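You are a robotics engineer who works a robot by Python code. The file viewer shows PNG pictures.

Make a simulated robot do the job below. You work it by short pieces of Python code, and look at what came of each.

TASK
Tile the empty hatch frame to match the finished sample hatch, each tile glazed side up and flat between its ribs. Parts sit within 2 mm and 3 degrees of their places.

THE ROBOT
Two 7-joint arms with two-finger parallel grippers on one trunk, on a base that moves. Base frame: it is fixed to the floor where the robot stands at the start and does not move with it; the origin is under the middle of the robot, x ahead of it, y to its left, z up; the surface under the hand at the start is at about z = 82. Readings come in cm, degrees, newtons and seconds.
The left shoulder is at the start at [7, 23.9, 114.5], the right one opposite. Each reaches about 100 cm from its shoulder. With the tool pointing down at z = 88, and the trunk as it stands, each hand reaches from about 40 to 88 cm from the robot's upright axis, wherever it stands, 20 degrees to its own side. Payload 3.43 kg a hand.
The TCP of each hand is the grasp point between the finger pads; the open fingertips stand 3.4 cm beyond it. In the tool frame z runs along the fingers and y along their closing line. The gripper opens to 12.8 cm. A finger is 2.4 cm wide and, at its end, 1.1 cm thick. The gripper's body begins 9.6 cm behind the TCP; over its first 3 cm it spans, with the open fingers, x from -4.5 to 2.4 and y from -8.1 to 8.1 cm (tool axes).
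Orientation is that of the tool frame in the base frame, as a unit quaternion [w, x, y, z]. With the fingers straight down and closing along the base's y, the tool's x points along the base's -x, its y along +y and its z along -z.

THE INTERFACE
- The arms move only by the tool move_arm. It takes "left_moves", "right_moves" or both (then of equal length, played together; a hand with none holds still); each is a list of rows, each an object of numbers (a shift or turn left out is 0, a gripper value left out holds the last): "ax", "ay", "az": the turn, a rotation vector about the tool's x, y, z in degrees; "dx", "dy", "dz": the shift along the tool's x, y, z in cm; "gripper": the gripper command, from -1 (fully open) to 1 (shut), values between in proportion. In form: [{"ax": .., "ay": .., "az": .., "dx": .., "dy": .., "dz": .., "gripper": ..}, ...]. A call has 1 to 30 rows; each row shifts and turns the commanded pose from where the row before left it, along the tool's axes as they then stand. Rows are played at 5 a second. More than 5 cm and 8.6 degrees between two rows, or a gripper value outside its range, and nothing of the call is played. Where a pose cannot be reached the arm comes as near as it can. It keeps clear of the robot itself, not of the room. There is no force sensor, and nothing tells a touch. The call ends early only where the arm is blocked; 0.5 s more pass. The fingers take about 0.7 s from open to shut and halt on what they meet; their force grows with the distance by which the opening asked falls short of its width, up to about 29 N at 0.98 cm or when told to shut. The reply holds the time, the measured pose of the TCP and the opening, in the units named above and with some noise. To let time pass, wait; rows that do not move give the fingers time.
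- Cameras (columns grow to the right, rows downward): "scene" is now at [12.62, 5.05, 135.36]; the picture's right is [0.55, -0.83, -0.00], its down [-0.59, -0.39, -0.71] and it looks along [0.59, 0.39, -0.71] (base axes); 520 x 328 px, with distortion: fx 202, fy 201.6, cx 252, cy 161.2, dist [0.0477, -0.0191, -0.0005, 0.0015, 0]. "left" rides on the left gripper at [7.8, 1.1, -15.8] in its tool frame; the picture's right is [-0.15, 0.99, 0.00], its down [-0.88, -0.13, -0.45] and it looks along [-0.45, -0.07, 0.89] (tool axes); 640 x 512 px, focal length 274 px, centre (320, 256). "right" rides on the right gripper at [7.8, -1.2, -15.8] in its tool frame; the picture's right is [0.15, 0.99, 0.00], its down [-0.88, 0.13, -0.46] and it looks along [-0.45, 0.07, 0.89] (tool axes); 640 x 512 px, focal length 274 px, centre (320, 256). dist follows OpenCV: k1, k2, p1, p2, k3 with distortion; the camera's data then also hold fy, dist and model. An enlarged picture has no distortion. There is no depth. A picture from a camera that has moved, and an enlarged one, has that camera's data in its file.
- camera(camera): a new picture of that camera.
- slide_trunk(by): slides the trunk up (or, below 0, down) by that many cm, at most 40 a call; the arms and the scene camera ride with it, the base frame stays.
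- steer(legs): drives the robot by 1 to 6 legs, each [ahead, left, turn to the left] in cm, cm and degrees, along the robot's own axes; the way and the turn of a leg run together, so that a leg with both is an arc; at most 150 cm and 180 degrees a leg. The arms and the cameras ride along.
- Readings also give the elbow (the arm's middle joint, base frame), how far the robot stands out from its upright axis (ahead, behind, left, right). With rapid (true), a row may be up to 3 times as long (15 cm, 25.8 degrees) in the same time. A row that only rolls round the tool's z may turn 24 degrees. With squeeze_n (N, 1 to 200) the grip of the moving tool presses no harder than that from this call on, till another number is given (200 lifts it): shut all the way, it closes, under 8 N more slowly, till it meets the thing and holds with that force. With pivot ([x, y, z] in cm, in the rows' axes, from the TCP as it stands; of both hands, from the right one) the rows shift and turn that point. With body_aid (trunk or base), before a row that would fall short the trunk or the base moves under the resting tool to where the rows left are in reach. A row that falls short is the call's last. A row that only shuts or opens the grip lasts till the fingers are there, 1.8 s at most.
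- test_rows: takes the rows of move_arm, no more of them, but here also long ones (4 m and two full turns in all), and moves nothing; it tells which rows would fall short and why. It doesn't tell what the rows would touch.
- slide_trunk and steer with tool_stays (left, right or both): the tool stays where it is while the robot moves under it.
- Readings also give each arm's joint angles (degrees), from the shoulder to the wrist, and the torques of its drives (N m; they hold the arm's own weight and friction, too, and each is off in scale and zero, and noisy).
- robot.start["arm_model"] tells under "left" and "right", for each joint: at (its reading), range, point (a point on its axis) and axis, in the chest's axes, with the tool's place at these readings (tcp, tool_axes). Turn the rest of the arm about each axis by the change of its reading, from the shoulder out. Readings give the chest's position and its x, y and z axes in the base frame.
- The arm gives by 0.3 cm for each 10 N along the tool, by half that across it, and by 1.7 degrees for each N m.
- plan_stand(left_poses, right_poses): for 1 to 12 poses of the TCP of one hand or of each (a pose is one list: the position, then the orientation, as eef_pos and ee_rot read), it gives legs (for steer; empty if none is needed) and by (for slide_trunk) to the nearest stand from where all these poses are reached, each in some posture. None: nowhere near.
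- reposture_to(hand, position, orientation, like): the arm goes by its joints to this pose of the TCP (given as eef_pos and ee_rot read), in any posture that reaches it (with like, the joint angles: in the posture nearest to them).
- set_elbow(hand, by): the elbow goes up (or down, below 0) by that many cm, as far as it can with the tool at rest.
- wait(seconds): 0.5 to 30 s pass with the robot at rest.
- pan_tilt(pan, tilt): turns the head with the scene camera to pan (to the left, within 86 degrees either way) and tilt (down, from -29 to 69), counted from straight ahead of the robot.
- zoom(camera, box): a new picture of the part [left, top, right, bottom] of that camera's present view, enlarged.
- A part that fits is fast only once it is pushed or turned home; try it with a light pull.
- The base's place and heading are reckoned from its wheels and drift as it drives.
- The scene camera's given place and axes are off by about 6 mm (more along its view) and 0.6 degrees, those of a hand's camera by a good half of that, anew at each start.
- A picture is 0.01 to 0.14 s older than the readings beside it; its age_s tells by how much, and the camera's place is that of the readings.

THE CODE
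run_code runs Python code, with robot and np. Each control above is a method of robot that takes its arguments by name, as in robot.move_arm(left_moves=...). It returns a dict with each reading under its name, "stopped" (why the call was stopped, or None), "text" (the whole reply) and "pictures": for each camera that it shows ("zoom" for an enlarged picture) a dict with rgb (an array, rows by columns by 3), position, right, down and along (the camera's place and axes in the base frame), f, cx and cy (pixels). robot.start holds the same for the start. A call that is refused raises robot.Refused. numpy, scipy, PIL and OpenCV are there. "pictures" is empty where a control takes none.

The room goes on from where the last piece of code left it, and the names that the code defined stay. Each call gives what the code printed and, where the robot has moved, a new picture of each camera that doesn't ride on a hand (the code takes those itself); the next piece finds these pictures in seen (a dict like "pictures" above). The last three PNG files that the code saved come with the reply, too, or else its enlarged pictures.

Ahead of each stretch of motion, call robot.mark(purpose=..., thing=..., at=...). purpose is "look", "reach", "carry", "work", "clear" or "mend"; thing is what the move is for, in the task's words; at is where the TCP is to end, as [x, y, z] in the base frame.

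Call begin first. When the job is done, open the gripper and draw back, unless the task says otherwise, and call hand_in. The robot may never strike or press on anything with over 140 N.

Request:
begin()

```text
The code runs in /workdir/runs/start0.
t: 0.0
left_eef_pos: [44.98, 48.54, 113.58]
left_ee_rot: [0.0, 0.001, 1.0, 0.0]
left_opening: 12.81
left_joint angles: [-6.1, 121.9, 15.9, 109.3, 122.5, -86.9, 24.7]
left_joint torques: [9.8, 20.0, 7.51, -4.82, 0.02, 0.01, 0.13]
left_elbow: [12.74, 59.84, 137.21]
right_eef_pos: [59.26, 11.11, 111.04]
right_ee_rot: [-0.001, 0.0, 1.0, -0.001]
right_opening: 12.8
right_joint angles: [96.3, -3.6, -64.9, 73.0, 88.8, -115.3, 77.7]
right_joint torques: [26.55, 3.06, 10.11, 1.77, 0.26, 0.14, -0.52]
right_elbow: [49.09, -18.41, 120.77]
trunk travel left (down, up): [-62.5, 31.5]
robot x, y, heading: [-0.05, 0.05, -0.1]
stands out: [64.0, 29.9, 68.7, 30.1]
chest position: [0.44, 0.3, 114.28]
chest axes: [[1.0, 0.0, -0.0036], [0.0, 1.0, -0.0023], [0.0036, 0.0023, 1.0]]
head pan, tilt: [33.7, 44.7]
at 0 s; pictures: scene
```

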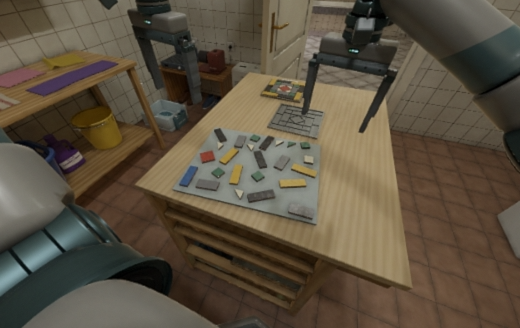

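```python
import numpy as np, cv2, json
from PIL import Image
print(robot.start.keys())
print({k:(v if k!='rgb' else v.shape) for k,v in robot.start['pictures']['scene'].items()})
def save(p,name):
    Image.fromarray(np.asarray(p['rgb']).astype(np.uint8)).save(name)
L=robot.camera(camera='left')['pictures']['left']
R=robot.camera(camera='right')['pictures']['right']
save(L,'L0.png');save(R,'R0.png')
z=robot.zoom(camera='scene',box=[160,60,360,230])
print(z['text'])
Z0=z['pictures']['zoom']
save(Z0,'Z0.png')
print({k:(v if k!='rgb' else v.shape) for k,v in Z0.items()})
print({k:(v if k!='rgb' else v.shape) for k,v in L.items()})
print({k:(v if k!='rgb' else v.shape) for k,v in R.items()})
print(robot.start['arm_model'])
```

```text
dict_keys(['stopped', 'text', 't', 'left_eef_pos', 'left_ee_rot', 'left_opening', 'left_joint angles', 'left_joint torques', 'left_elbow', 'right_eef_pos', 'right_ee_rot', 'right_opening', 'right_joint angles', 'right_joint torques', 'right_elbow', 'trunk travel left (down, up)', 'robot x, y, heading', 'stands out', 'chest position', 'chest axes', 'head pan, tilt', 'pictures', 'arm_model'])
{'position': array([ 12.62,   5.05, 135.36]), 'right': array([ 5.542e-01, -8.324e-01, -1.000e-04]), 'down': array([-0.5882, -0.3915, -0.7076]), 'along': array([ 0.589 ,  0.3922, -0.7066]), 'f': 202.0, 'cx': 252.0, 'cy': 161.2, 'fy': 201.6, 'dist': array([ 0.0477, -0.0191, -0.0005,  0.0015,  0.    ]), 'model': 'radial', 'age_s': 0.042, 'rgb': (328, 520, 3)}
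1.94 times; it has an f, cx and cy of its own
{'position': array([ 12.62,   5.05, 135.36]), 'right': array([ 5.542e-01, -8.324e-01, -1.000e-04]), 'down': array([-0.5882, -0.3915, -0.7076]), 'along': array([ 0.589 ,  0.3922, -0.7066]), 'f': 391.8, 'cx': 245.3, 'cy': 194.3, 'age_s': 0.042, 'rgb': (327, 520, 3)}
{'position': array([ 37.19,  49.74, 129.49]), 'right': array([ 0.1449,  0.9895, -0.0013]), 'down': array([ 0.8805, -0.1284,  0.4562]), 'along': array([ 0.4513, -0.0672, -0.8898]), 'f': 274.2, 'cx': 320.0, 'cy': 256.0, 'age_s': 0.049, 'rgb': (512, 640, 3)}
{'position': array([ 51.54,   9.73, 126.65]), 'right': array([-0.1458,  0.9893, -0.0016]), 'down': array([0.8808, 0.1306, 0.4551]), 'along': array([ 0.4504,  0.065 , -0.8905]), 'f': 274.2, 'cx': 320.0, 'cy': 256.0, 'age_s': 0.028, 'rgb': (512, 640, 3)}
{'left': {'at': [-6.14, 121.91, 15.86, 109.27, 122.48, -86.87, 24.67], 'range': [[-66.0, 170.0], [-23.0, 147.0], [-147.0, 147.0], [2.0, 144.0], [-164.0, 164.0], [-115.0, 115.0], [-172.0, 172.0]], 'point': [[6.59, 16.07, 0.1], [6.59, 23.69, 0.11], [7.29, 34.58, 6.89], [12.13, 59.53, 23.14], [23.13, 57.5, 24.37], [43.91, 47.97, 23.22], [43.94, 47.99, 17.72]], 'axis': [[0.0, -1.0, -0.0023], [0.9946, 0.0002, -0.1033], [-0.0546, -0.8477, -0.5276], [0.1875, 0.5103, -0.8393], [-0.9078, 0.4164, 0.0504], [-0.4172, -0.9088, -0.0059], [-0.0064, -0.0036, 1.0]], 'slides': [False, False, False, False, False, False, False], 'tcp': [44.06, 48.05, -0.38], 'tool_axes': [[-1.0, -0.0002, -0.0064], [-0.0002, 1.0, 0.0036], [0.0064, 0.0036, -1.0]]}, 'right': {'at': [96.25, -3.64, -64.91, 73.01, 88.75, -115.3, 77.73], 'range': [[-66.0, 170.0], [-23.0, 147.0], [-147.0, 147.0], [2.0, 144.0], [-164.0, 164.0], [-115.0, 115.0], [-172.0, 172.0]], 'point': [[6.59, -16.59, 0.02], [6.59, -24.2, 0.01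], [19.33, -23.39, 1.45], [48.73, -18.55, 6.18], [53.97, -9.71, 10.78], [58.3, 10.48, 20.66], [58.34, 10.49, 15.16]], 'axis': [[0.0, -1.0, -0.0023], [0.1125, 0.0022, -0.9936], [0.9916, 0.0632, 0.1124], [-0.0751, -0.4253, 0.9019], [0.1895, 0.8819, 0.4316], [0.9771, -0.2126, 0.0053], [0.0062, 0.0034, -1.0]], 'slides': [False, False, False, False, False, False, False], 'tcp': [58.45, 10.56, -2.94], 'tool_axes': [[-1.0, 0.0001, -0.0062], [0.0001, 1.0, 0.0034], [0.0062, 0.0034, -1.0]]}}
at 0 s; pictures: L0.png, R0.png, Z0.png
```

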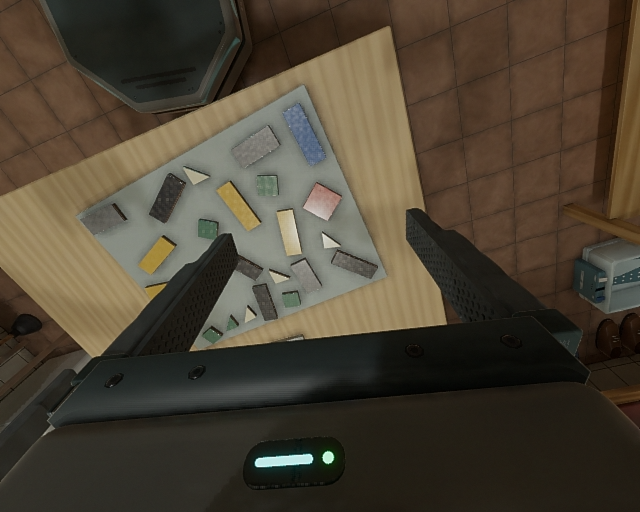

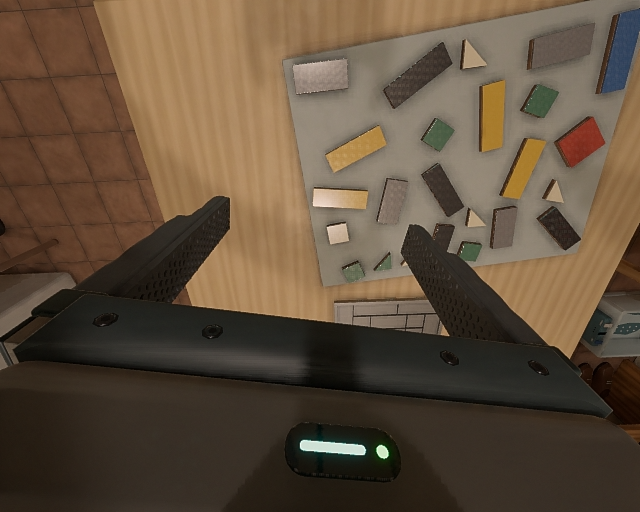

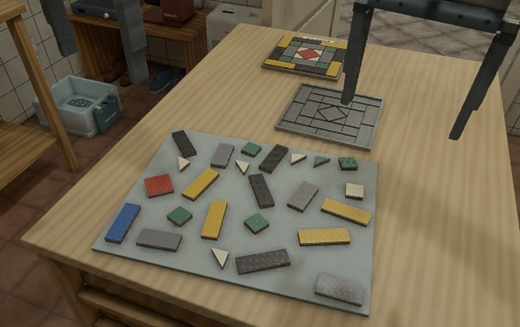

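```python
def zoom(cam,box,name=None,scale=2):
    p=robot.zoom(camera=cam,box=box)['pictures']['zoom']
    if name:
        im=Image.fromarray(np.asarray(p['rgb']).astype(np.uint8))
        if scale!=1: im=im.resize((im.width*scale,im.height*scale),Image.BICUBIC)
        im.save(name)
    return p
Zs=zoom('scene',[255,70,315,108],'Zs.png')
Zf=zoom('scene',[258,98,332,144],'Zf.png')
Zm=zoom('scene',[170,122,330,226],'Zm.png')
for p in (Zs,Zf,Zm): print({k:(v if k!='rgb' else v.shape) for k,v in p.items()})
```

```text
{'position': array([ 12.62,   5.05, 135.36]), 'right': array([ 5.542e-01, -8.324e-01, -1.000e-04]), 'down': array([-0.5882, -0.3915, -0.7076]), 'along': array([ 0.589 ,  0.3922, -0.7066]), 'f': 1755.1, 'cx': -23.9, 'cy': 786.4, 'age_s': 0.042, 'rgb': (327, 520, 3)}
{'position': array([ 12.62,   5.05, 135.36]), 'right': array([ 5.542e-01, -8.324e-01, -1.000e-04]), 'down': array([-0.5882, -0.3915, -0.7076]), 'along': array([ 0.589 ,  0.3922, -0.7066]), 'f': 1433.1, 'cx': -42.4, 'cy': 447.7, 'age_s': 0.042, 'rgb': (327, 520, 3)}
{'position': array([ 12.62,   5.05, 135.36]), 'right': array([ 5.542e-01, -8.324e-01, -1.000e-04]), 'down': array([-0.5882, -0.3915, -0.7076]), 'along': array([ 0.589 ,  0.3922, -0.7066]), 'f': 636.8, 'cx': 266.6, 'cy': 123.4, 'age_s': 0.042, 'rgb': (327, 520, 3)}
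at 0 s; pictures: Zs.png, Zf.png, Zm.png
```

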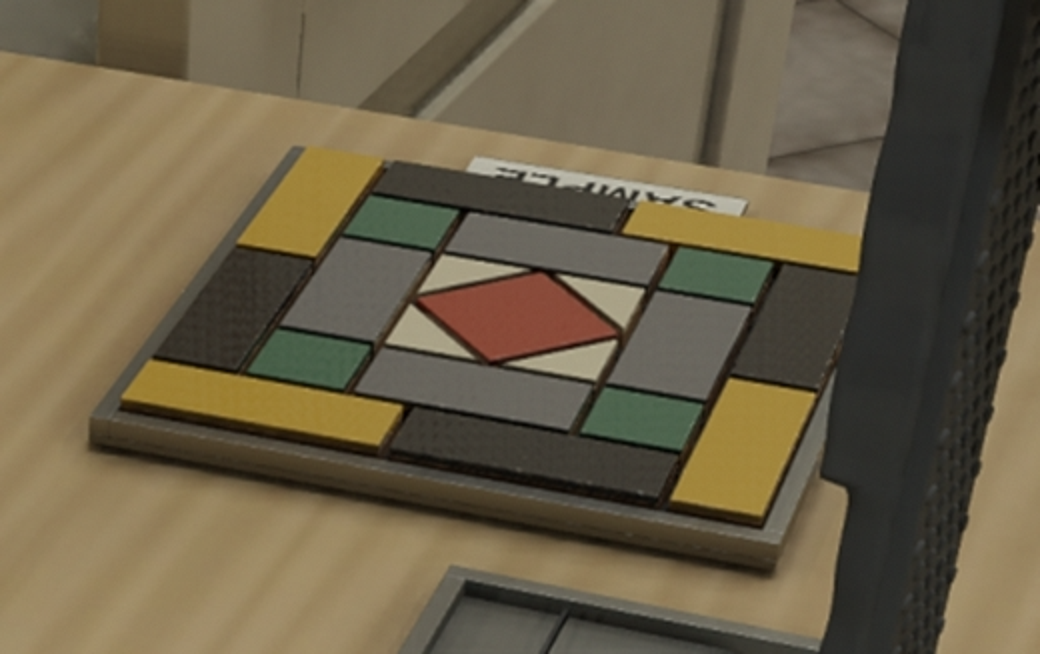

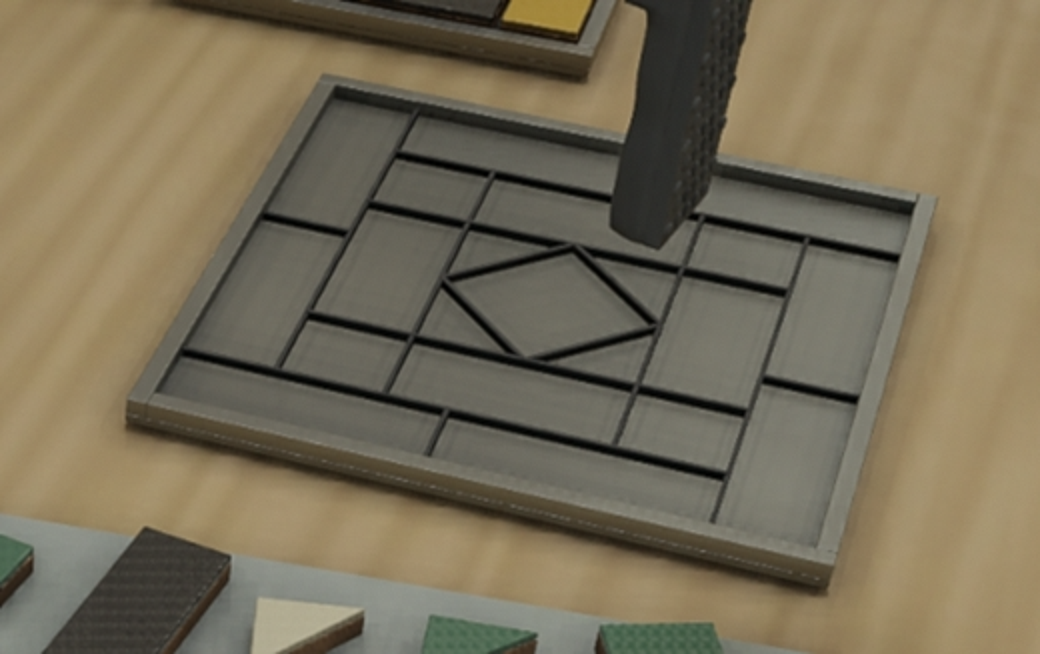

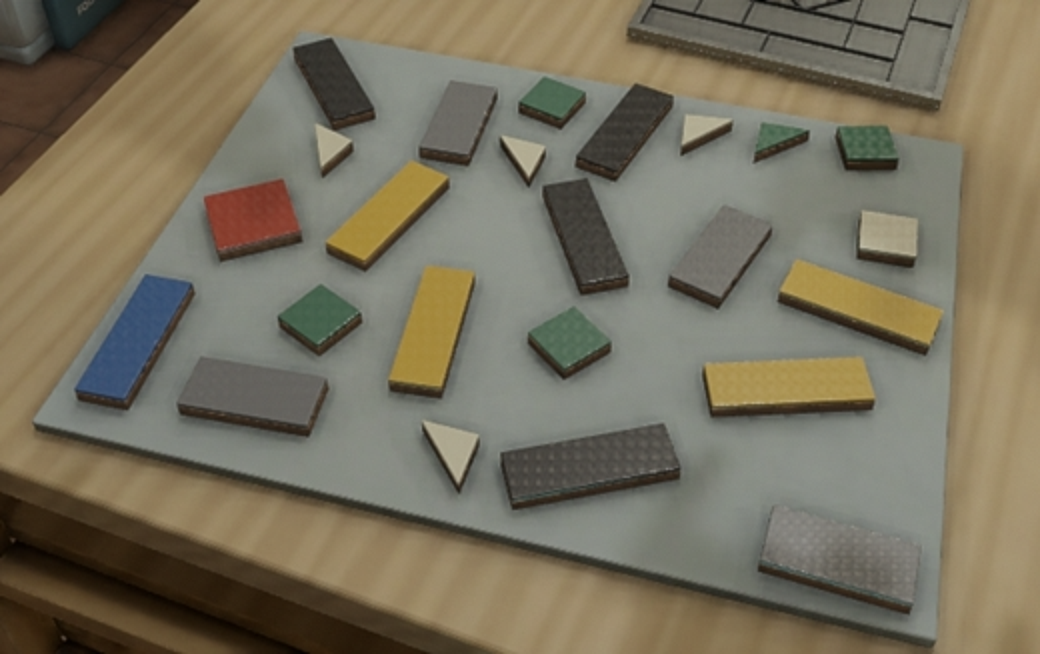

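```python
def cam_R(p): return np.stack([p['right'],p['down'],p['along']],1)
def ortho(Rm):
    u,s,vt=np.linalg.svd(Rm); return u@vt
def proj(p,X):
    X=np.asarray(X,float)
    c=(X-p['position'])@ortho(cam_R(p))
    x=c[...,0]/c[...,2];y=c[...,1]/c[...,2]
    if 'dist' in p and p['dist'] is not None:
        k1,k2,p1,p2,k3=p['dist'];r2=x*x+y*y
        r=1+k1*r2+k2*r2*r2+k3*r2**3
        x,y=x*r+2*p1*x*y+p2*(r2+2*x*x), y*r+p1*(r2+2*y*y)+2*p2*x*y
    return np.stack([p['f']*x+p['cx'],p.get('fy',p['f'])*y+p['cy']],-1)
def ray(p,uv):
    uv=np.asarray(uv,float)
    d=np.stack([(uv[...,0]-p['cx'])/p['f'],(uv[...,1]-p['cy'])/p.get('fy',p['f']),np.ones(uv.shape[:-1])],-1)
    return d@ortho(cam_R(p)).T
def back(p,uv,z):
    d=ray(p,uv); t=(z-p['position'][2])/d[...,2]
    return p['position']+d*t[...,None]
def top(p,xr,yr,z,res=0.05):
    # picture: up = +x, left = +y
    xs=np.arange(xr[1],xr[0],-res);ys=np.arange(yr[1],yr[0],-res)
    Y,X=np.meshgrid(ys,xs)
    uv=proj(p,np.stack([X,Y,np.full_like(X,z)],-1)).astype(np.float32)
    return cv2.remap(np.asarray(p['rgb']).astype(np.uint8),uv[...,0],uv[...,1],cv2.INTER_CUBIC)
def grid(im,xr,yr,res,step=5):
    im=im.copy()
    for x in np.arange(np.ceil(xr[0]/step)*step,xr[1],step):
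        r=int(round((xr[1]-x)/res)); cv2.line(im,(0,r),(12,r),(255,255,0),1); cv2.putText(im,'%g'%x,(14,r+4),0,0.4,(255,255,0),1)
    for y in np.arange(np.ceil(yr[0]/step)*step,yr[1],step):
        c=int(round((yr[1]-y)/res)); cv2.line(im,(c,0),(c,12),(255,255,0),1); cv2.putText(im,'%g'%y,(c-8,24),0,0.4,(255,255,0),1)
    return im
xr=(20,110);yr=(-5,75)
Zall=zoom('scene',[160,60,360,230])
for n,p in (('tS',Zall),('tL',L),('tR',R)):
    Image.fromarray(grid(top(p,xr,yr,83.2,0.1),xr,yr,0.1)).save(n+'.png')
```

```text
at 0 s; pictures: tS.png, tL.png, tR.png
```

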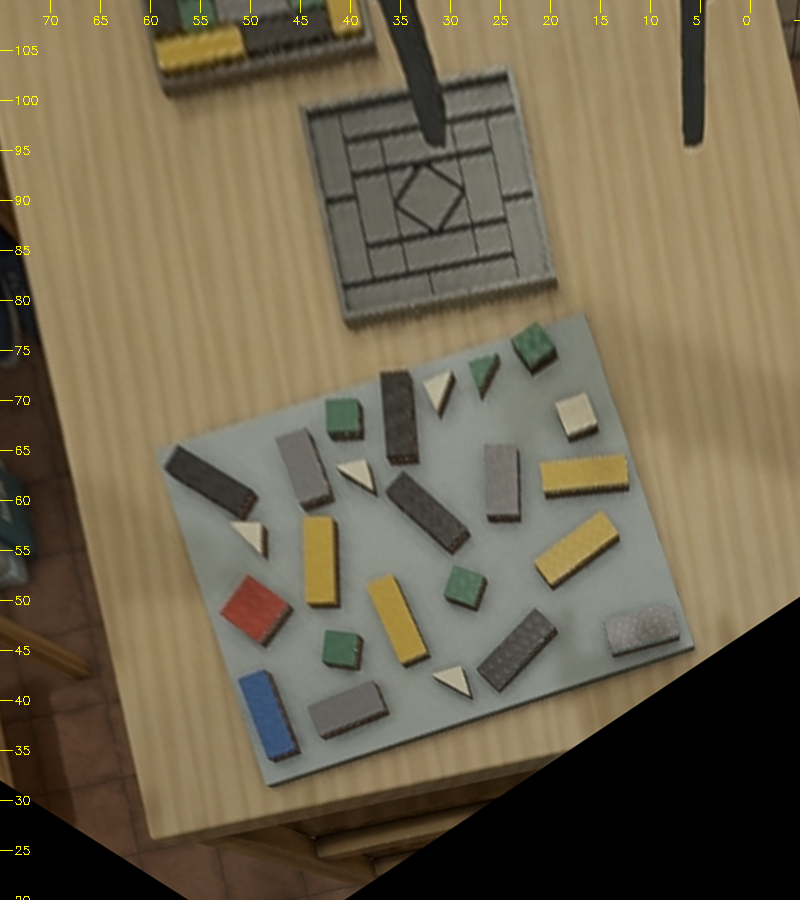

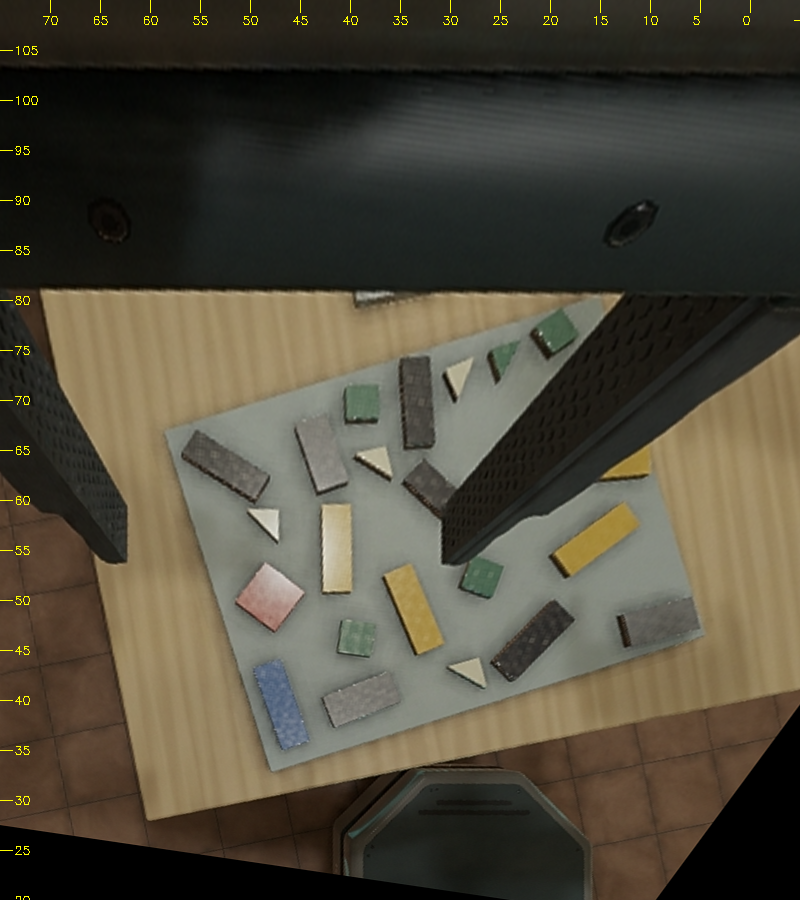

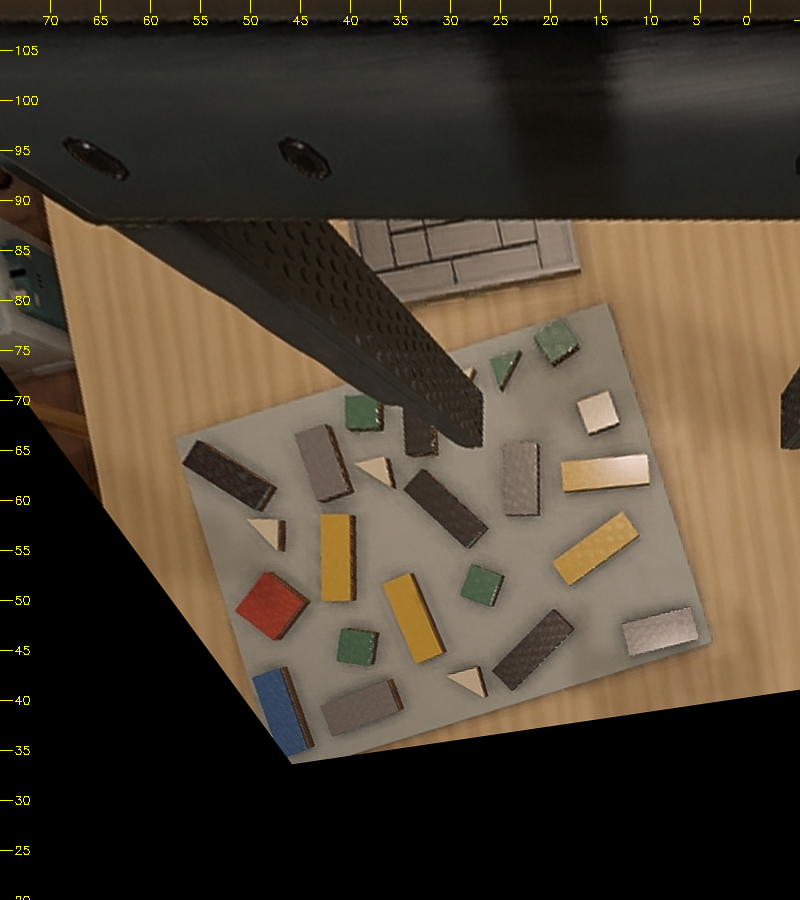

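```python
S0=robot.start['pictures']['scene']
xr=(-20,180);yr=(-70,150)
Image.fromarray(grid(top(S0,xr,yr,82,0.2),xr,yr,0.2,10)).save('tT.png')
xr=(-40,240);yr=(-100,240)
Image.fromarray(grid(top(S0,xr,yr,0,0.3),xr,yr,0.3,20)).save('tF.png')
Image.fromarray(np.asarray(S0['rgb'])).resize((1560,984),Image.BICUBIC).save('S0.png')
```

```text
at 0 s; pictures: tT.png, tF.png, S0.png
```

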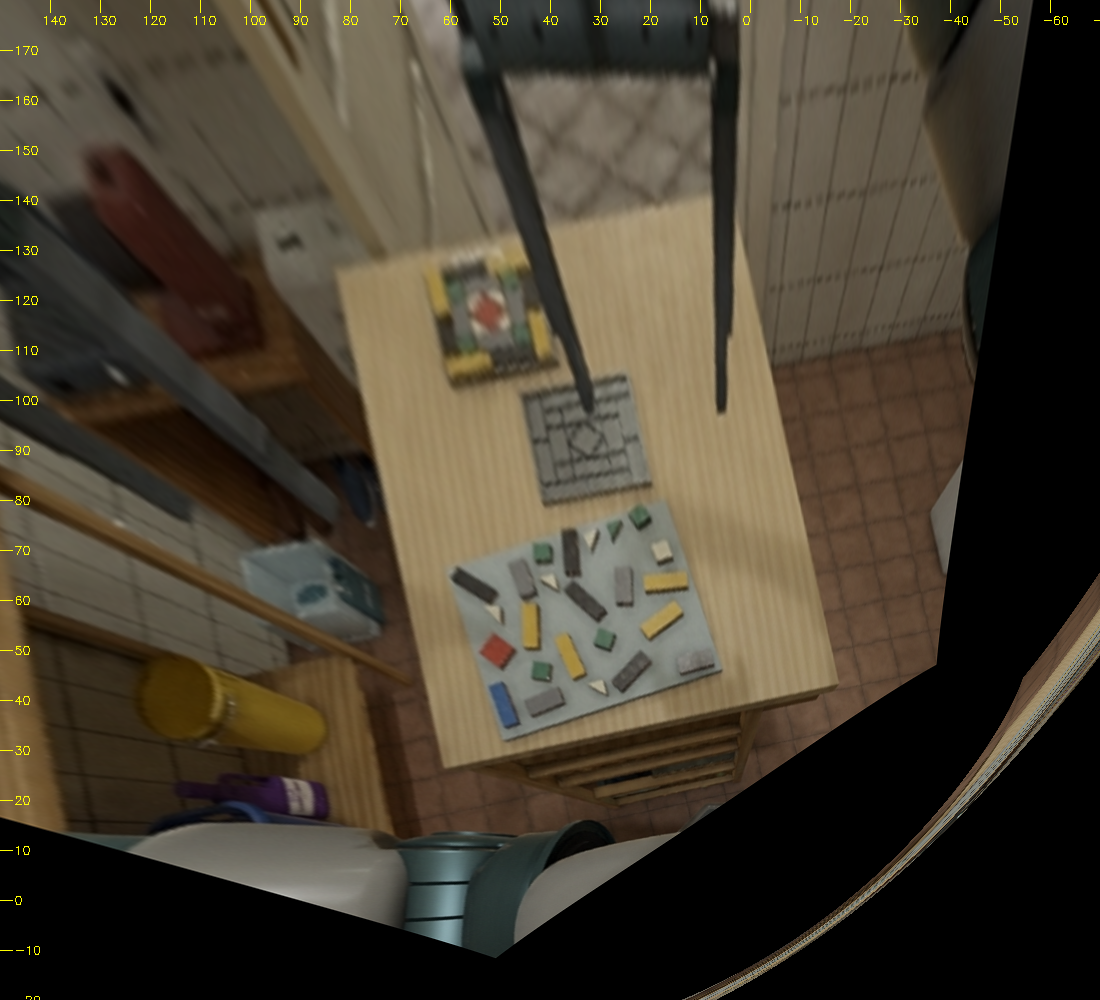

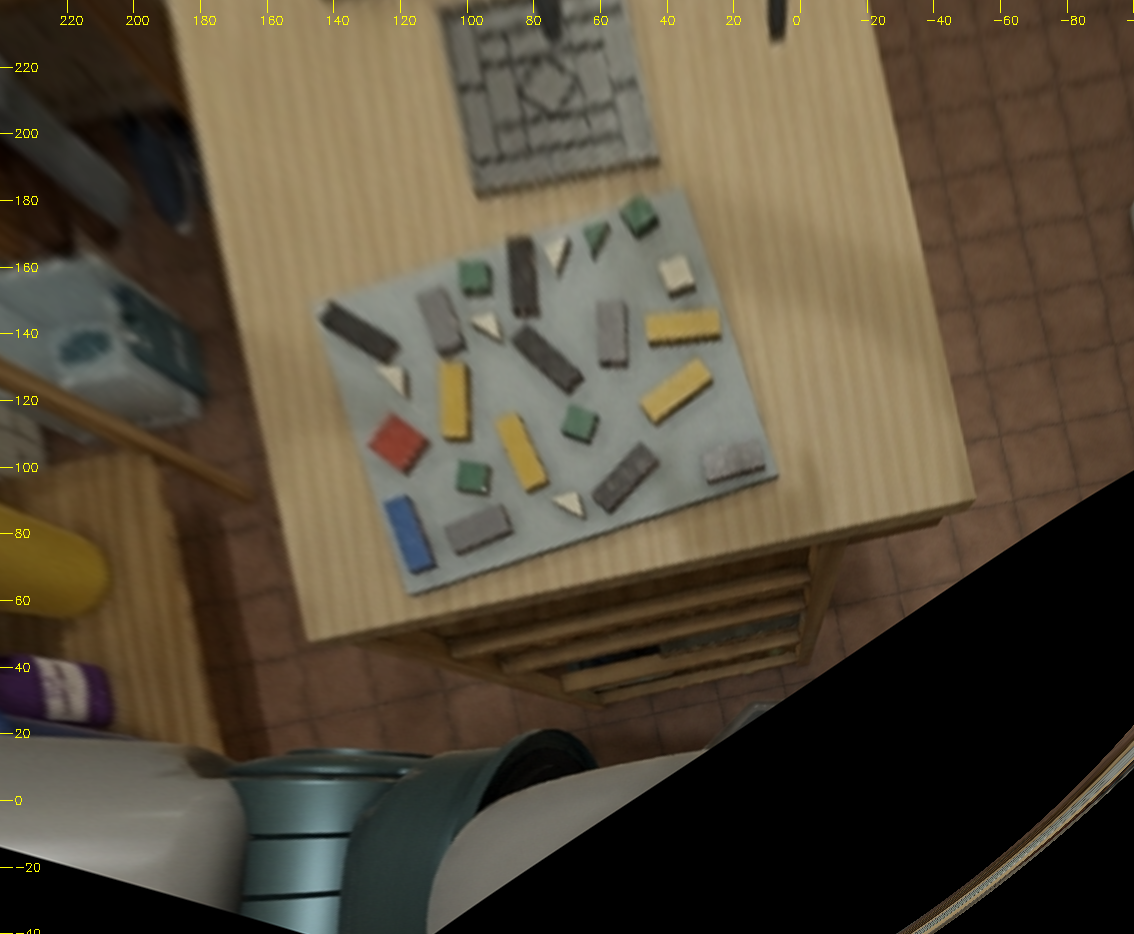

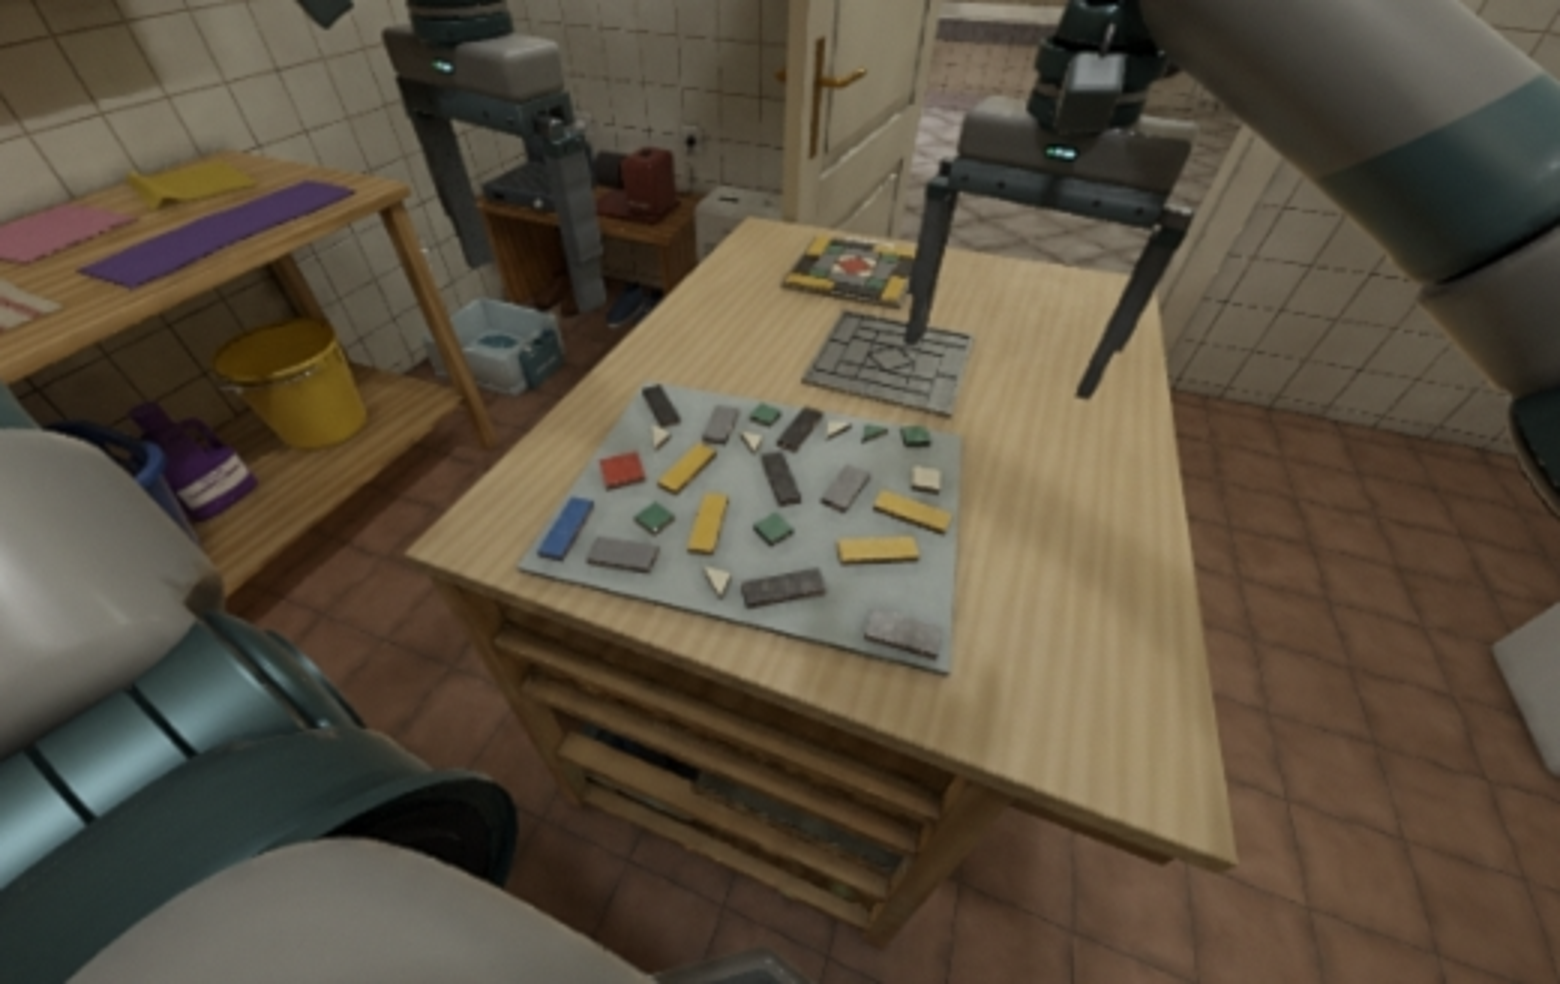

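```python
robot.mark(purpose='look',thing='floor at the right side of the table',at=[59.3,11.1,111.0])
r=robot.pan_tilt(pan=-42,tilt=48)
print(r['text'])
S1=robot.camera(camera='scene')['pictures']['scene']
Image.fromarray(np.asarray(S1['rgb'])).resize((1300,820),Image.BICUBIC).save('S1.png')
xr=(-80,200);yr=(-200,60)
Image.fromarray(grid(top(S1,xr,yr,0,0.3),xr,yr,0.3,20)).save('tF.png')
```

```text
t: 1.9
left_eef_pos: [44.94, 48.54, 113.55]
left_ee_rot: [-0.001, 0.001, 1.0, 0.0]
left_opening: 12.81
left_joint angles: [-6.1, 121.8, 15.8, 109.3, 122.5, -86.9, 24.7]
left_joint torques: [9.49, 19.8, 7.3, -4.78, 0.02, 0.03, 0.13]
left_elbow: [12.47, 59.54, 137.31]
right_eef_pos: [59.27, 11.12, 111.03]
right_ee_rot: [-0.001, 0.0, 1.0, -0.001]
right_opening: 12.8
right_joint angles: [96.3, -3.7, -64.9, 72.9, 88.8, -115.4, 77.7]
right_joint torques: [26.38, 3.05, 10.0, 1.51, 0.35, 0.09, -0.59]
right_elbow: [49.26, -18.14, 120.47]
trunk travel left (down, up): [-62.5, 31.5]
robot x, y, heading: [-0.05, 0.05, -0.1]
stands out: [64.0, 29.9, 68.8, 30.1]
chest position: [0.44, 0.3, 114.28]
chest axes: [[1.0, 0.0, -0.0036], [0.0, 1.0, -0.0022], [0.0036, 0.0022, 1.0]]
head pan, tilt: [-42.1, 48.1]
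at 2 s; pictures: scene, S1.png, tF.png
```

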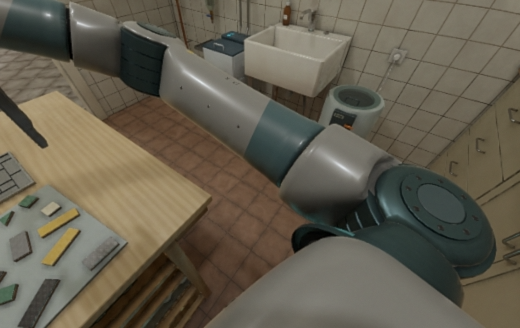

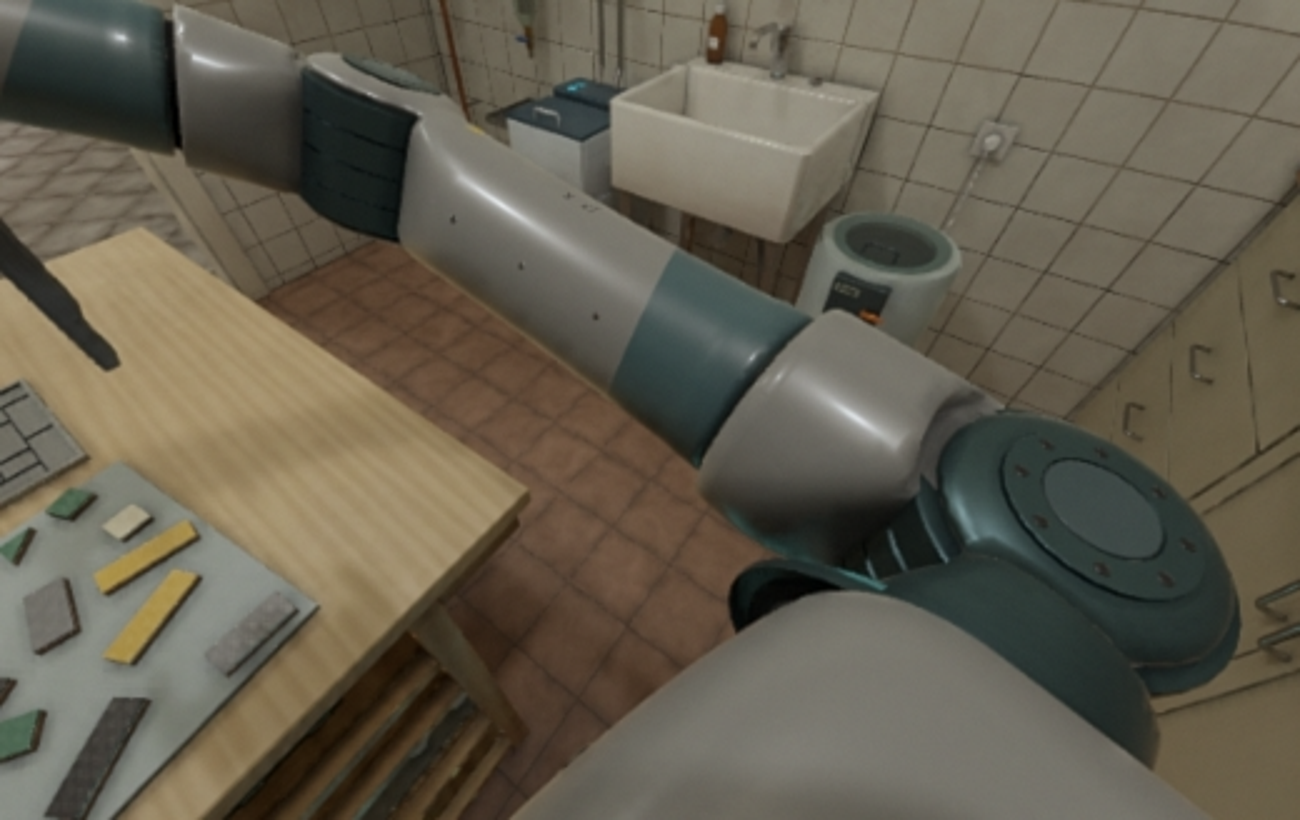

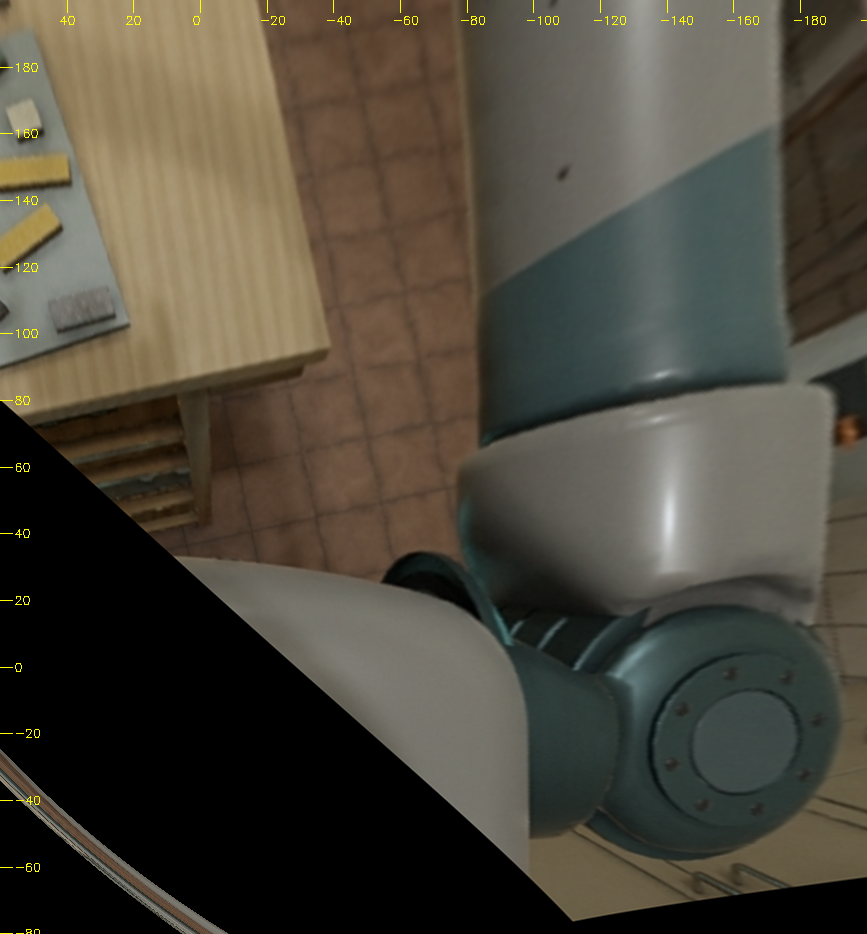

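```python
th0=np.radians(11.8)
def uv_(P): P=np.asarray(P,float); return np.array([P[0]*np.cos(th0)+P[1]*np.sin(th0),-P[0]*np.sin(th0)+P[1]*np.cos(th0)])
def xy_(u,v): return np.array([u*np.cos(th0)-v*np.sin(th0),u*np.sin(th0)+v*np.cos(th0)])
def undist(p,uv):
    K=np.array([[p['f'],0,p['cx']],[0,p['fy'],p['cy']],[0,0,1]])
    n=cv2.undistortPoints(np.array([[uv]],float),K,np.array(p['dist'],float))[0,0]
    return np.array([n[0]*p['f']+p['cx'],n[1]*p['fy']+p['cy']])
for nm,px,zs in [('sink L',(612,100),(80,90)),('sink R',(800,155),(80,90)),('sink back R',(878,92),(80,90)),('dryer',(850,275),(55,70)),('table corner',(528,490),(82,)),('table far',(142,228),(82,)),('leg foot',(522,738),(0,)),('wall foot',(258,300),(0,)),('wall foot2',(370,242),(0,)),('cab',(1160,712),(0,85)),('cab2',(1065,415),(0,85))]:
    for z in zs:
        P=back(S1,undist(S1,np.array(px)/2.5),z); print(nm,z,P.round(0),uv_(P).round(0))
from scipy.spatial.transform import Rotation as Rot
from scipy.optimize import least_squares
AM=robot.start['arm_model']
def fk(side,q):
    m=AM[side];Rm=np.eye(3);t=np.zeros(3);pts=[]
    for i in range(7):
        a=np.array(m['axis'][i]);a=a/np.linalg.norm(a);p=np.array(m['point'][i])
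        Ri=Rot.from_rotvec(a*np.radians(q[i]-m['at'][i])).as_matrix()
        pts.append(Rm@p+t)
        t=Rm@(p-Ri@p)+t;Rm=Rm@Ri
    return Rm@np.array(m['tcp'])+t, Rm@np.array(m['tool_axes']).T, pts
for s in ('left','right'):
    print(fk(s,robot.start[s+'_joint angles'])[0])
```

```text
sink L 80 [ 145. -118.   80.] [ 117. -145.]
sink L 90 [120. -97.  90.] [  98. -120.]
sink R 80 [  82. -128.   80.] [  54. -142.]
sink R 90 [  69. -105.   90.] [  46. -117.]
sink back R 80 [  93. -183.   80.] [  54. -199.]
sink back R 90 [  78. -151.   90.] [  46. -164.]
dryer 55 [  59. -129.   55.] [  32. -139.]
dryer 70 [  50. -106.   70.] [  28. -114.]
table corner 82 [ 44. -18.  82.] [ 40. -27.]
table far 82 [144.   3.  82.] [142. -26.]
leg foot 0 [43. -2.  0.] [ 41. -10.]
wall foot 0 [251.  -8.   0.] [244. -59.]
wall foot2 0 [265. -63.   0.] [ 247. -116.]
cab 0 [ -50. -113.    0.] [ -72. -100.]
cab 85 [-11. -45.  85.] [-20. -42.]
cab2 0 [  -3. -194.    0.] [ -42. -189.]
cab2 85 [  6. -75.  85.] [ -9. -75.]
[44.04319649 48.02268815 -0.34659045]
[58.46170199 10.52822438 -2.88706728]
at 2 s; pictures: none, as the robot has not moved
```

```python
Zc=zoom('scene',[400,70,520,290],'Zc.png',2)
print({k:(v if k!='rgb' else v.shape) for k,v in Zc.items()})
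# rectify on plane u=-45
def plane_u(p,u,vr,zr,res):
    vs=np.arange(vr[0],vr[1],res);zs=np.arange(zr[1],zr[0],-res)
    V,Z=np.meshgrid(vs,zs)
    X=u*np.cos(th0)-V*np.sin(th0);Y=u*np.sin(th0)+V*np.cos(th0)
    P=np.stack([X,Y,Z],-1)
    uv=proj(p,P).astype(np.float32)
    return cv2.remap(np.asarray(p['rgb']).astype(np.uint8),uv[...,0],uv[...,1],cv2.INTER_CUBIC)
Image.fromarray(plane_u(S1,-45,(-220,-40),(-40,120),0.2)).save('cab.png')
print(uv_(S1['position']))
```

```text
{'position': array([ 11.62,  -5.24, 134.9 ]), 'right': array([-0.6699, -0.7424,  0.0041]), 'down': array([-0.5546,  0.4968, -0.6675]), 'along': array([ 0.4936, -0.4495, -0.7446]), 'f': 306.7, 'cx': 112.6, 'cy': 135.0, 'age_s': 0.021, 'rgb': (327, 520, 3)}
[10.30287975 -7.50550924]
at 2 s; pictures: Zc.png, cab.png
```

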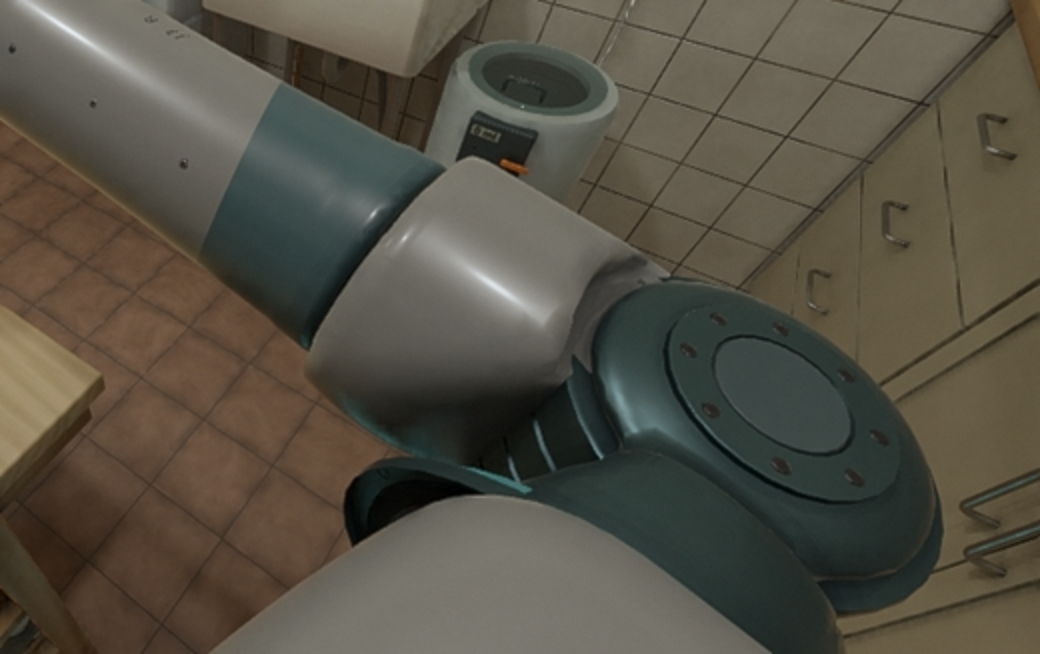

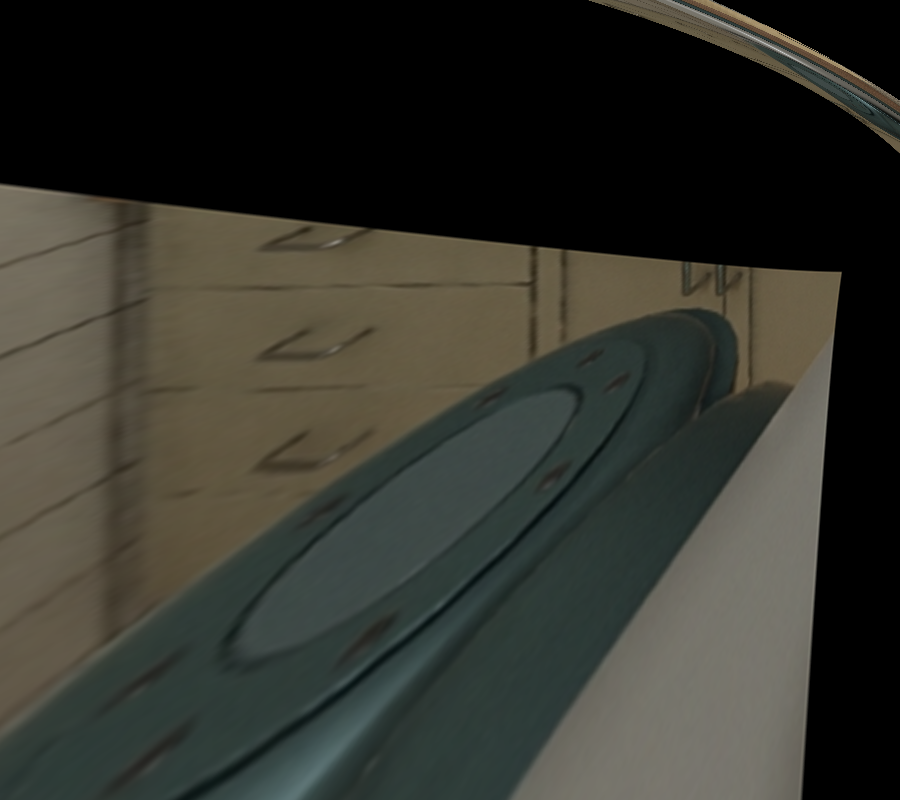

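```python
def Rdown(yaw):
    # tool down; yaw=0: tool x=-X, y=+Y ; yaw turns about base z (deg)
    return Rot.from_euler('z',yaw,degrees=True).as_matrix()@np.array([[-1,0,0],[0,1,0],[0,0,-1.]])
def ik(side,P,Rm,q0,w=0.002):
    rng=np.array(AM[side]['range'])
    def f(q):
        t,Rq,_=fk(side,q)
        return np.r_[t-P,Rot.from_matrix(ortho(Rq)@Rm.T).as_rotvec()*30,w*(q-q0)]
    s=least_squares(f,np.clip(q0,rng[:,0]+1,rng[:,1]-1),bounds=(rng[:,0],rng[:,1]))
    return s.x,np.linalg.norm(s.fun[:6])
pts={'dark far':(62.3,52.5),'red':(49.5,48),'grey nl':(39.5,39),'tri n':(42,28),'grey nr':(47,9),'green r':(76,19.5),'f1':(82,38),'f2':(85,21),'f3':(99,41),'f4':(102,24)}
q0=np.array(robot.start['left_joint angles'])
for (u0,v0,h) in [(86,-50,50),(84,-49,60),(82,-49,70)]:
    B=xy_(u0,v0);H=h+11.8
    print('stand',B.round(1),H)
    for n,P in pts.items():
        d=Rot.from_euler('z',-H,degrees=True).as_matrix()@np.r_[np.array(P)-B,86-114.3]
        q,e=ik('left',d,Rdown(101.8-H),q0)
        print('  ',n,d.round(0),'sh dist',np.hypot(d[0]-6.6,d[1]-23.7).round(0),q.round(0),round(e,2))
```

```text
stand [ 94.4 -31.4] 61.8
   dark far [ 59.  68. -28.] sh dist 68.0 [-60. 124.  19.  64. 129. -61.  27.] 0.0
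   red [ 49.  77. -28.] sh dist 68.0 [-49. 111.  12.  65. 122. -64.  19.] 0.0
   grey nl [ 36.  82. -28.] sh dist 65.0 [ -5. 106. -31.  74. 118. -62.  13.] 0.0
   tri n [ 28.  74. -28.] sh dist 55.0 [  7. 119. -57.  99. 123. -43.  18.] 0.0
   grey nr [ 13.  61. -28.] sh dist 38.0 [ 13. 133. -80. 132.  99. -21.  37.] 0.0
   green r [ 36.  40. -28.] sh dist 34.0 [-35. 108.  15. 139.  84. -65.  98.] 0.0
   f1 [ 55.  44. -28.] sh dist 53.0 [-50. 135.  16. 104. 115. -46.  70.] 0.0
   f2 [ 42.  33. -28.] sh dist 36.0 [-50. 127.  26. 134.  88. -53. 109.] 0.0
   f3 [ 66.  30. -28.] sh dist 60.0 [-66. 147.  39.  88. 116. -56.  78.] 0.02
   f4 [ 52.  19. -28.] sh dist 46.0 [-64. 147.  46. 117.  98. -55. 113.] 0.0
stand [ 92.2 -30.8] 71.8
   dark far [ 70.  54. -28.] sh dist 70.0 [-66. 147.   8.  59. 155. -55.  17.] 0.39
   red [ 61.  65. -28.] sh dist 69.0 [-63. 127.  22.  62. 130. -61.  19.] 0.0
   grey nl [ 50.  72. -28.] sh dist 65.0 [-45. 112.  12.  75. 117. -62.  19.] 0.0
   tri n [ 40.  66. -28.] sh dist 54.0 [ -7. 109. -23. 101. 106. -58.  33.] 0.0
   grey nr [ 24.  55. -28.] sh dist 36.0 [ 10. 125. -57. 135.  89. -36.  53.] 0.0
   green r [ 43.  31. -28.] sh dist 37.0 [-51. 131.  28. 133.  89. -51. 101.] 0.0
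   f1 [ 62.  31. -28.] sh dist 56.0 [-60. 147.  30.  96. 118. -49.  69.] 0.0
   f2 [ 47.  23. -28.] sh dist 40.0 [-55. 147.  32. 127.  95. -45. 107.] 0.0
   f3 [ 70.  16. -28.] sh dist 64.0 [-66. 147.  48.  96. 108. -52.  82.] 9.01
   f4 [ 55.   8. -28.] sh dist 51.0 [-66. 147.  54. 118.  98. -53. 106.] 8.0
stand [ 90.3 -31.2] 81.8
   dark far [ 79.  40. -28.] sh dist 74.0 [-66. 147.  31.  69. 130. -53.  34.] 6.57
   red [ 73.  52. -28.] sh dist 72.0 [-66. 147.  14.  60. 148. -55.  14.] 1.93
   grey nl [ 62.  60. -28.] sh dist 67.0 [-62. 129.  23.  70. 127. -59.  17.] 0.0
   tri n [ 52.  56. -28.] sh dist 56.0 [-44. 119.  13.  97. 110. -56.  35.] 0.0
   grey nr [ 34.  49. -28.] sh dist 37.0 [ -2. 110. -25. 134.  87. -57.  60.] 0.0
   green r [ 48.  21. -28.] sh dist 42.0 [-58. 147.  37. 125.  96. -48.  97.] 0.0
   f1 [ 67.  18. -28.] sh dist 61.0 [-66. 147.  47.  98. 108. -54.  73.] 6.34
   f2 [ 51.  13. -28.] sh dist 46.0 [-66. 147.  52. 121.  96. -56. 100.] 3.64
   f3 [ 73.   2. -28.] sh dist 70.0 [-66. 147.  54. 103. 104. -47.  81.] 18.68
   f4 [ 56.  -4. -28.] sh dist 57.0 [-66. 147.  58. 120.  98. -49. 100.] 16.69
at 2 s; pictures: none, as the robot has not moved
```

```python
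def evalstand(side,u0,v0,h,q0,dz=0,yaws=(0,)):
    B=xy_(u0,v0);H=h+11.8
    print(side,'stand',B.round(1),H)
    sy=23.7 if side=='left' else -24.2
    for n,P in pts.items():
        d=Rot.from_euler('z',-H,degrees=True).as_matrix()@np.r_[np.array(P)-B,86-114.3-dz]
        for yw in yaws:
            q,e=ik(side,d,Rdown(101.8-H+yw),q0)
            print('  ',n,d.round(0),'sh',np.hypot(d[0]-6.6,d[1]-sy).round(0),q.round(0),round(e,2),'elbow',fk(side,q)[2][3].round(0))
qR=np.array(robot.start['right_joint angles'])
evalstand('right',62,-50,125,np.array([80,25,-70,80,90,-90,60.]))
print(AM['left']['axis'])
best=[]
for q3 in (-70,70):
  for q5 in (-90,90):
    for q6 in (-90,90):
        q,e=ik('left',np.array([55,44,-28.]),Rdown(40),np.array([80,30,q3,90,q5,q6,0.]))
        print(q.round(0),round(e,2),fk('left',q)[2][3].round(0))
```

```text
right stand [ 70.9 -36.3] 136.8
   dark far [ 67. -59. -28.] sh 70.0 [ 78.  55. -75.  59.  81. -91.  38.] 0.0 elbow [ 33. -58.  -5.]
   red [ 73. -47. -28.] sh 70.0 [ 80.  43. -77.  57.  80. -92.  48.] 0.0 elbow [ 40. -51.  -5.]
   grey nl [ 74. -33. -28.] sh 68.0 [ 80.  35. -77.  64.  80. -93.  63.] 0.0 elbow [ 43. -46.  -6.]
   tri n [ 65. -27. -28.] sh 59.0 [ 76.  41. -76.  91.  80. -95.  83.] 0.0 elbow [ 40. -50.  -7.]
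   grey nr [ 48. -17. -28.] sh 42.0 [  72.   40.  -76.  123.   80. -100.  116.] 0.0 elbow [ 40. -49. -10.]
   green r [ 34. -44. -28.] sh 34.0 [ 70.  90. -80. 138.  83. -84.  84.] 0.0 elbow [ 10. -67.  -1.]
   f1 [ 43. -62. -28.] sh 52.0 [ 71.  90. -79. 105.  88. -83.  50.] 0.0 elbow [ 10. -67.  -0.]
   f2 [ 29. -51. -28.] sh 35.0 [ 73. 104. -86. 136.  84. -79.  68.] 0.0 elbow [ -0. -67.   2.]
   f3 [ 32. -76. -28.] sh 57.0 [ 74. 103. -86.  93.  93. -78.  25.] 0.0 elbow [  0. -67.   2.]
   f4 [ 19. -65. -28.] sh 43.0 [ 77. 123. -93. 123.  88. -75.  35.] 0.0 elbow [-14. -62.   4.]
[[0.0, -1.0, -0.0023], [0.9946, 0.0002, -0.1033], [-0.0546, -0.8477, -0.5276], [0.1875, 0.5103, -0.8393], [-0.9078, 0.4164, 0.0504], [-0.4172, -0.9088, -0.0059], [-0.0064, -0.0036, 1.0]]
[  63.  -16.   61.  104.  -68. -115.  -36.] 0.0 [ 45.  15. -17.]
[  75.   66.  -77.  104.  -96.   90. -103.] 0.0 [26. 62. -4.]
[ 71.  66. -72. 104.  83. -92.  77.] 0.0 [26. 62. -5.]
[-47. 147.   1. 104. 135. -33.  55.] 0.0 [35. 47. 23.]
[  73.  -20.   75.  104.  -77. -102.  -41.] 0.0 [ 46.  12. -11.]
[  42.   54.  -27.  104. -112.  115. -109.] 0.0 [ 27.  57. -18.]
[  42.   54.  -28.  104.   68. -115.   71.] 0.0 [ 27.  57. -18.]
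[ 82. -21.  87. 104.  97.  92. 138.] 0.0 [47. 11. -5.]
at 2 s; pictures: none, as the robot has not moved
```

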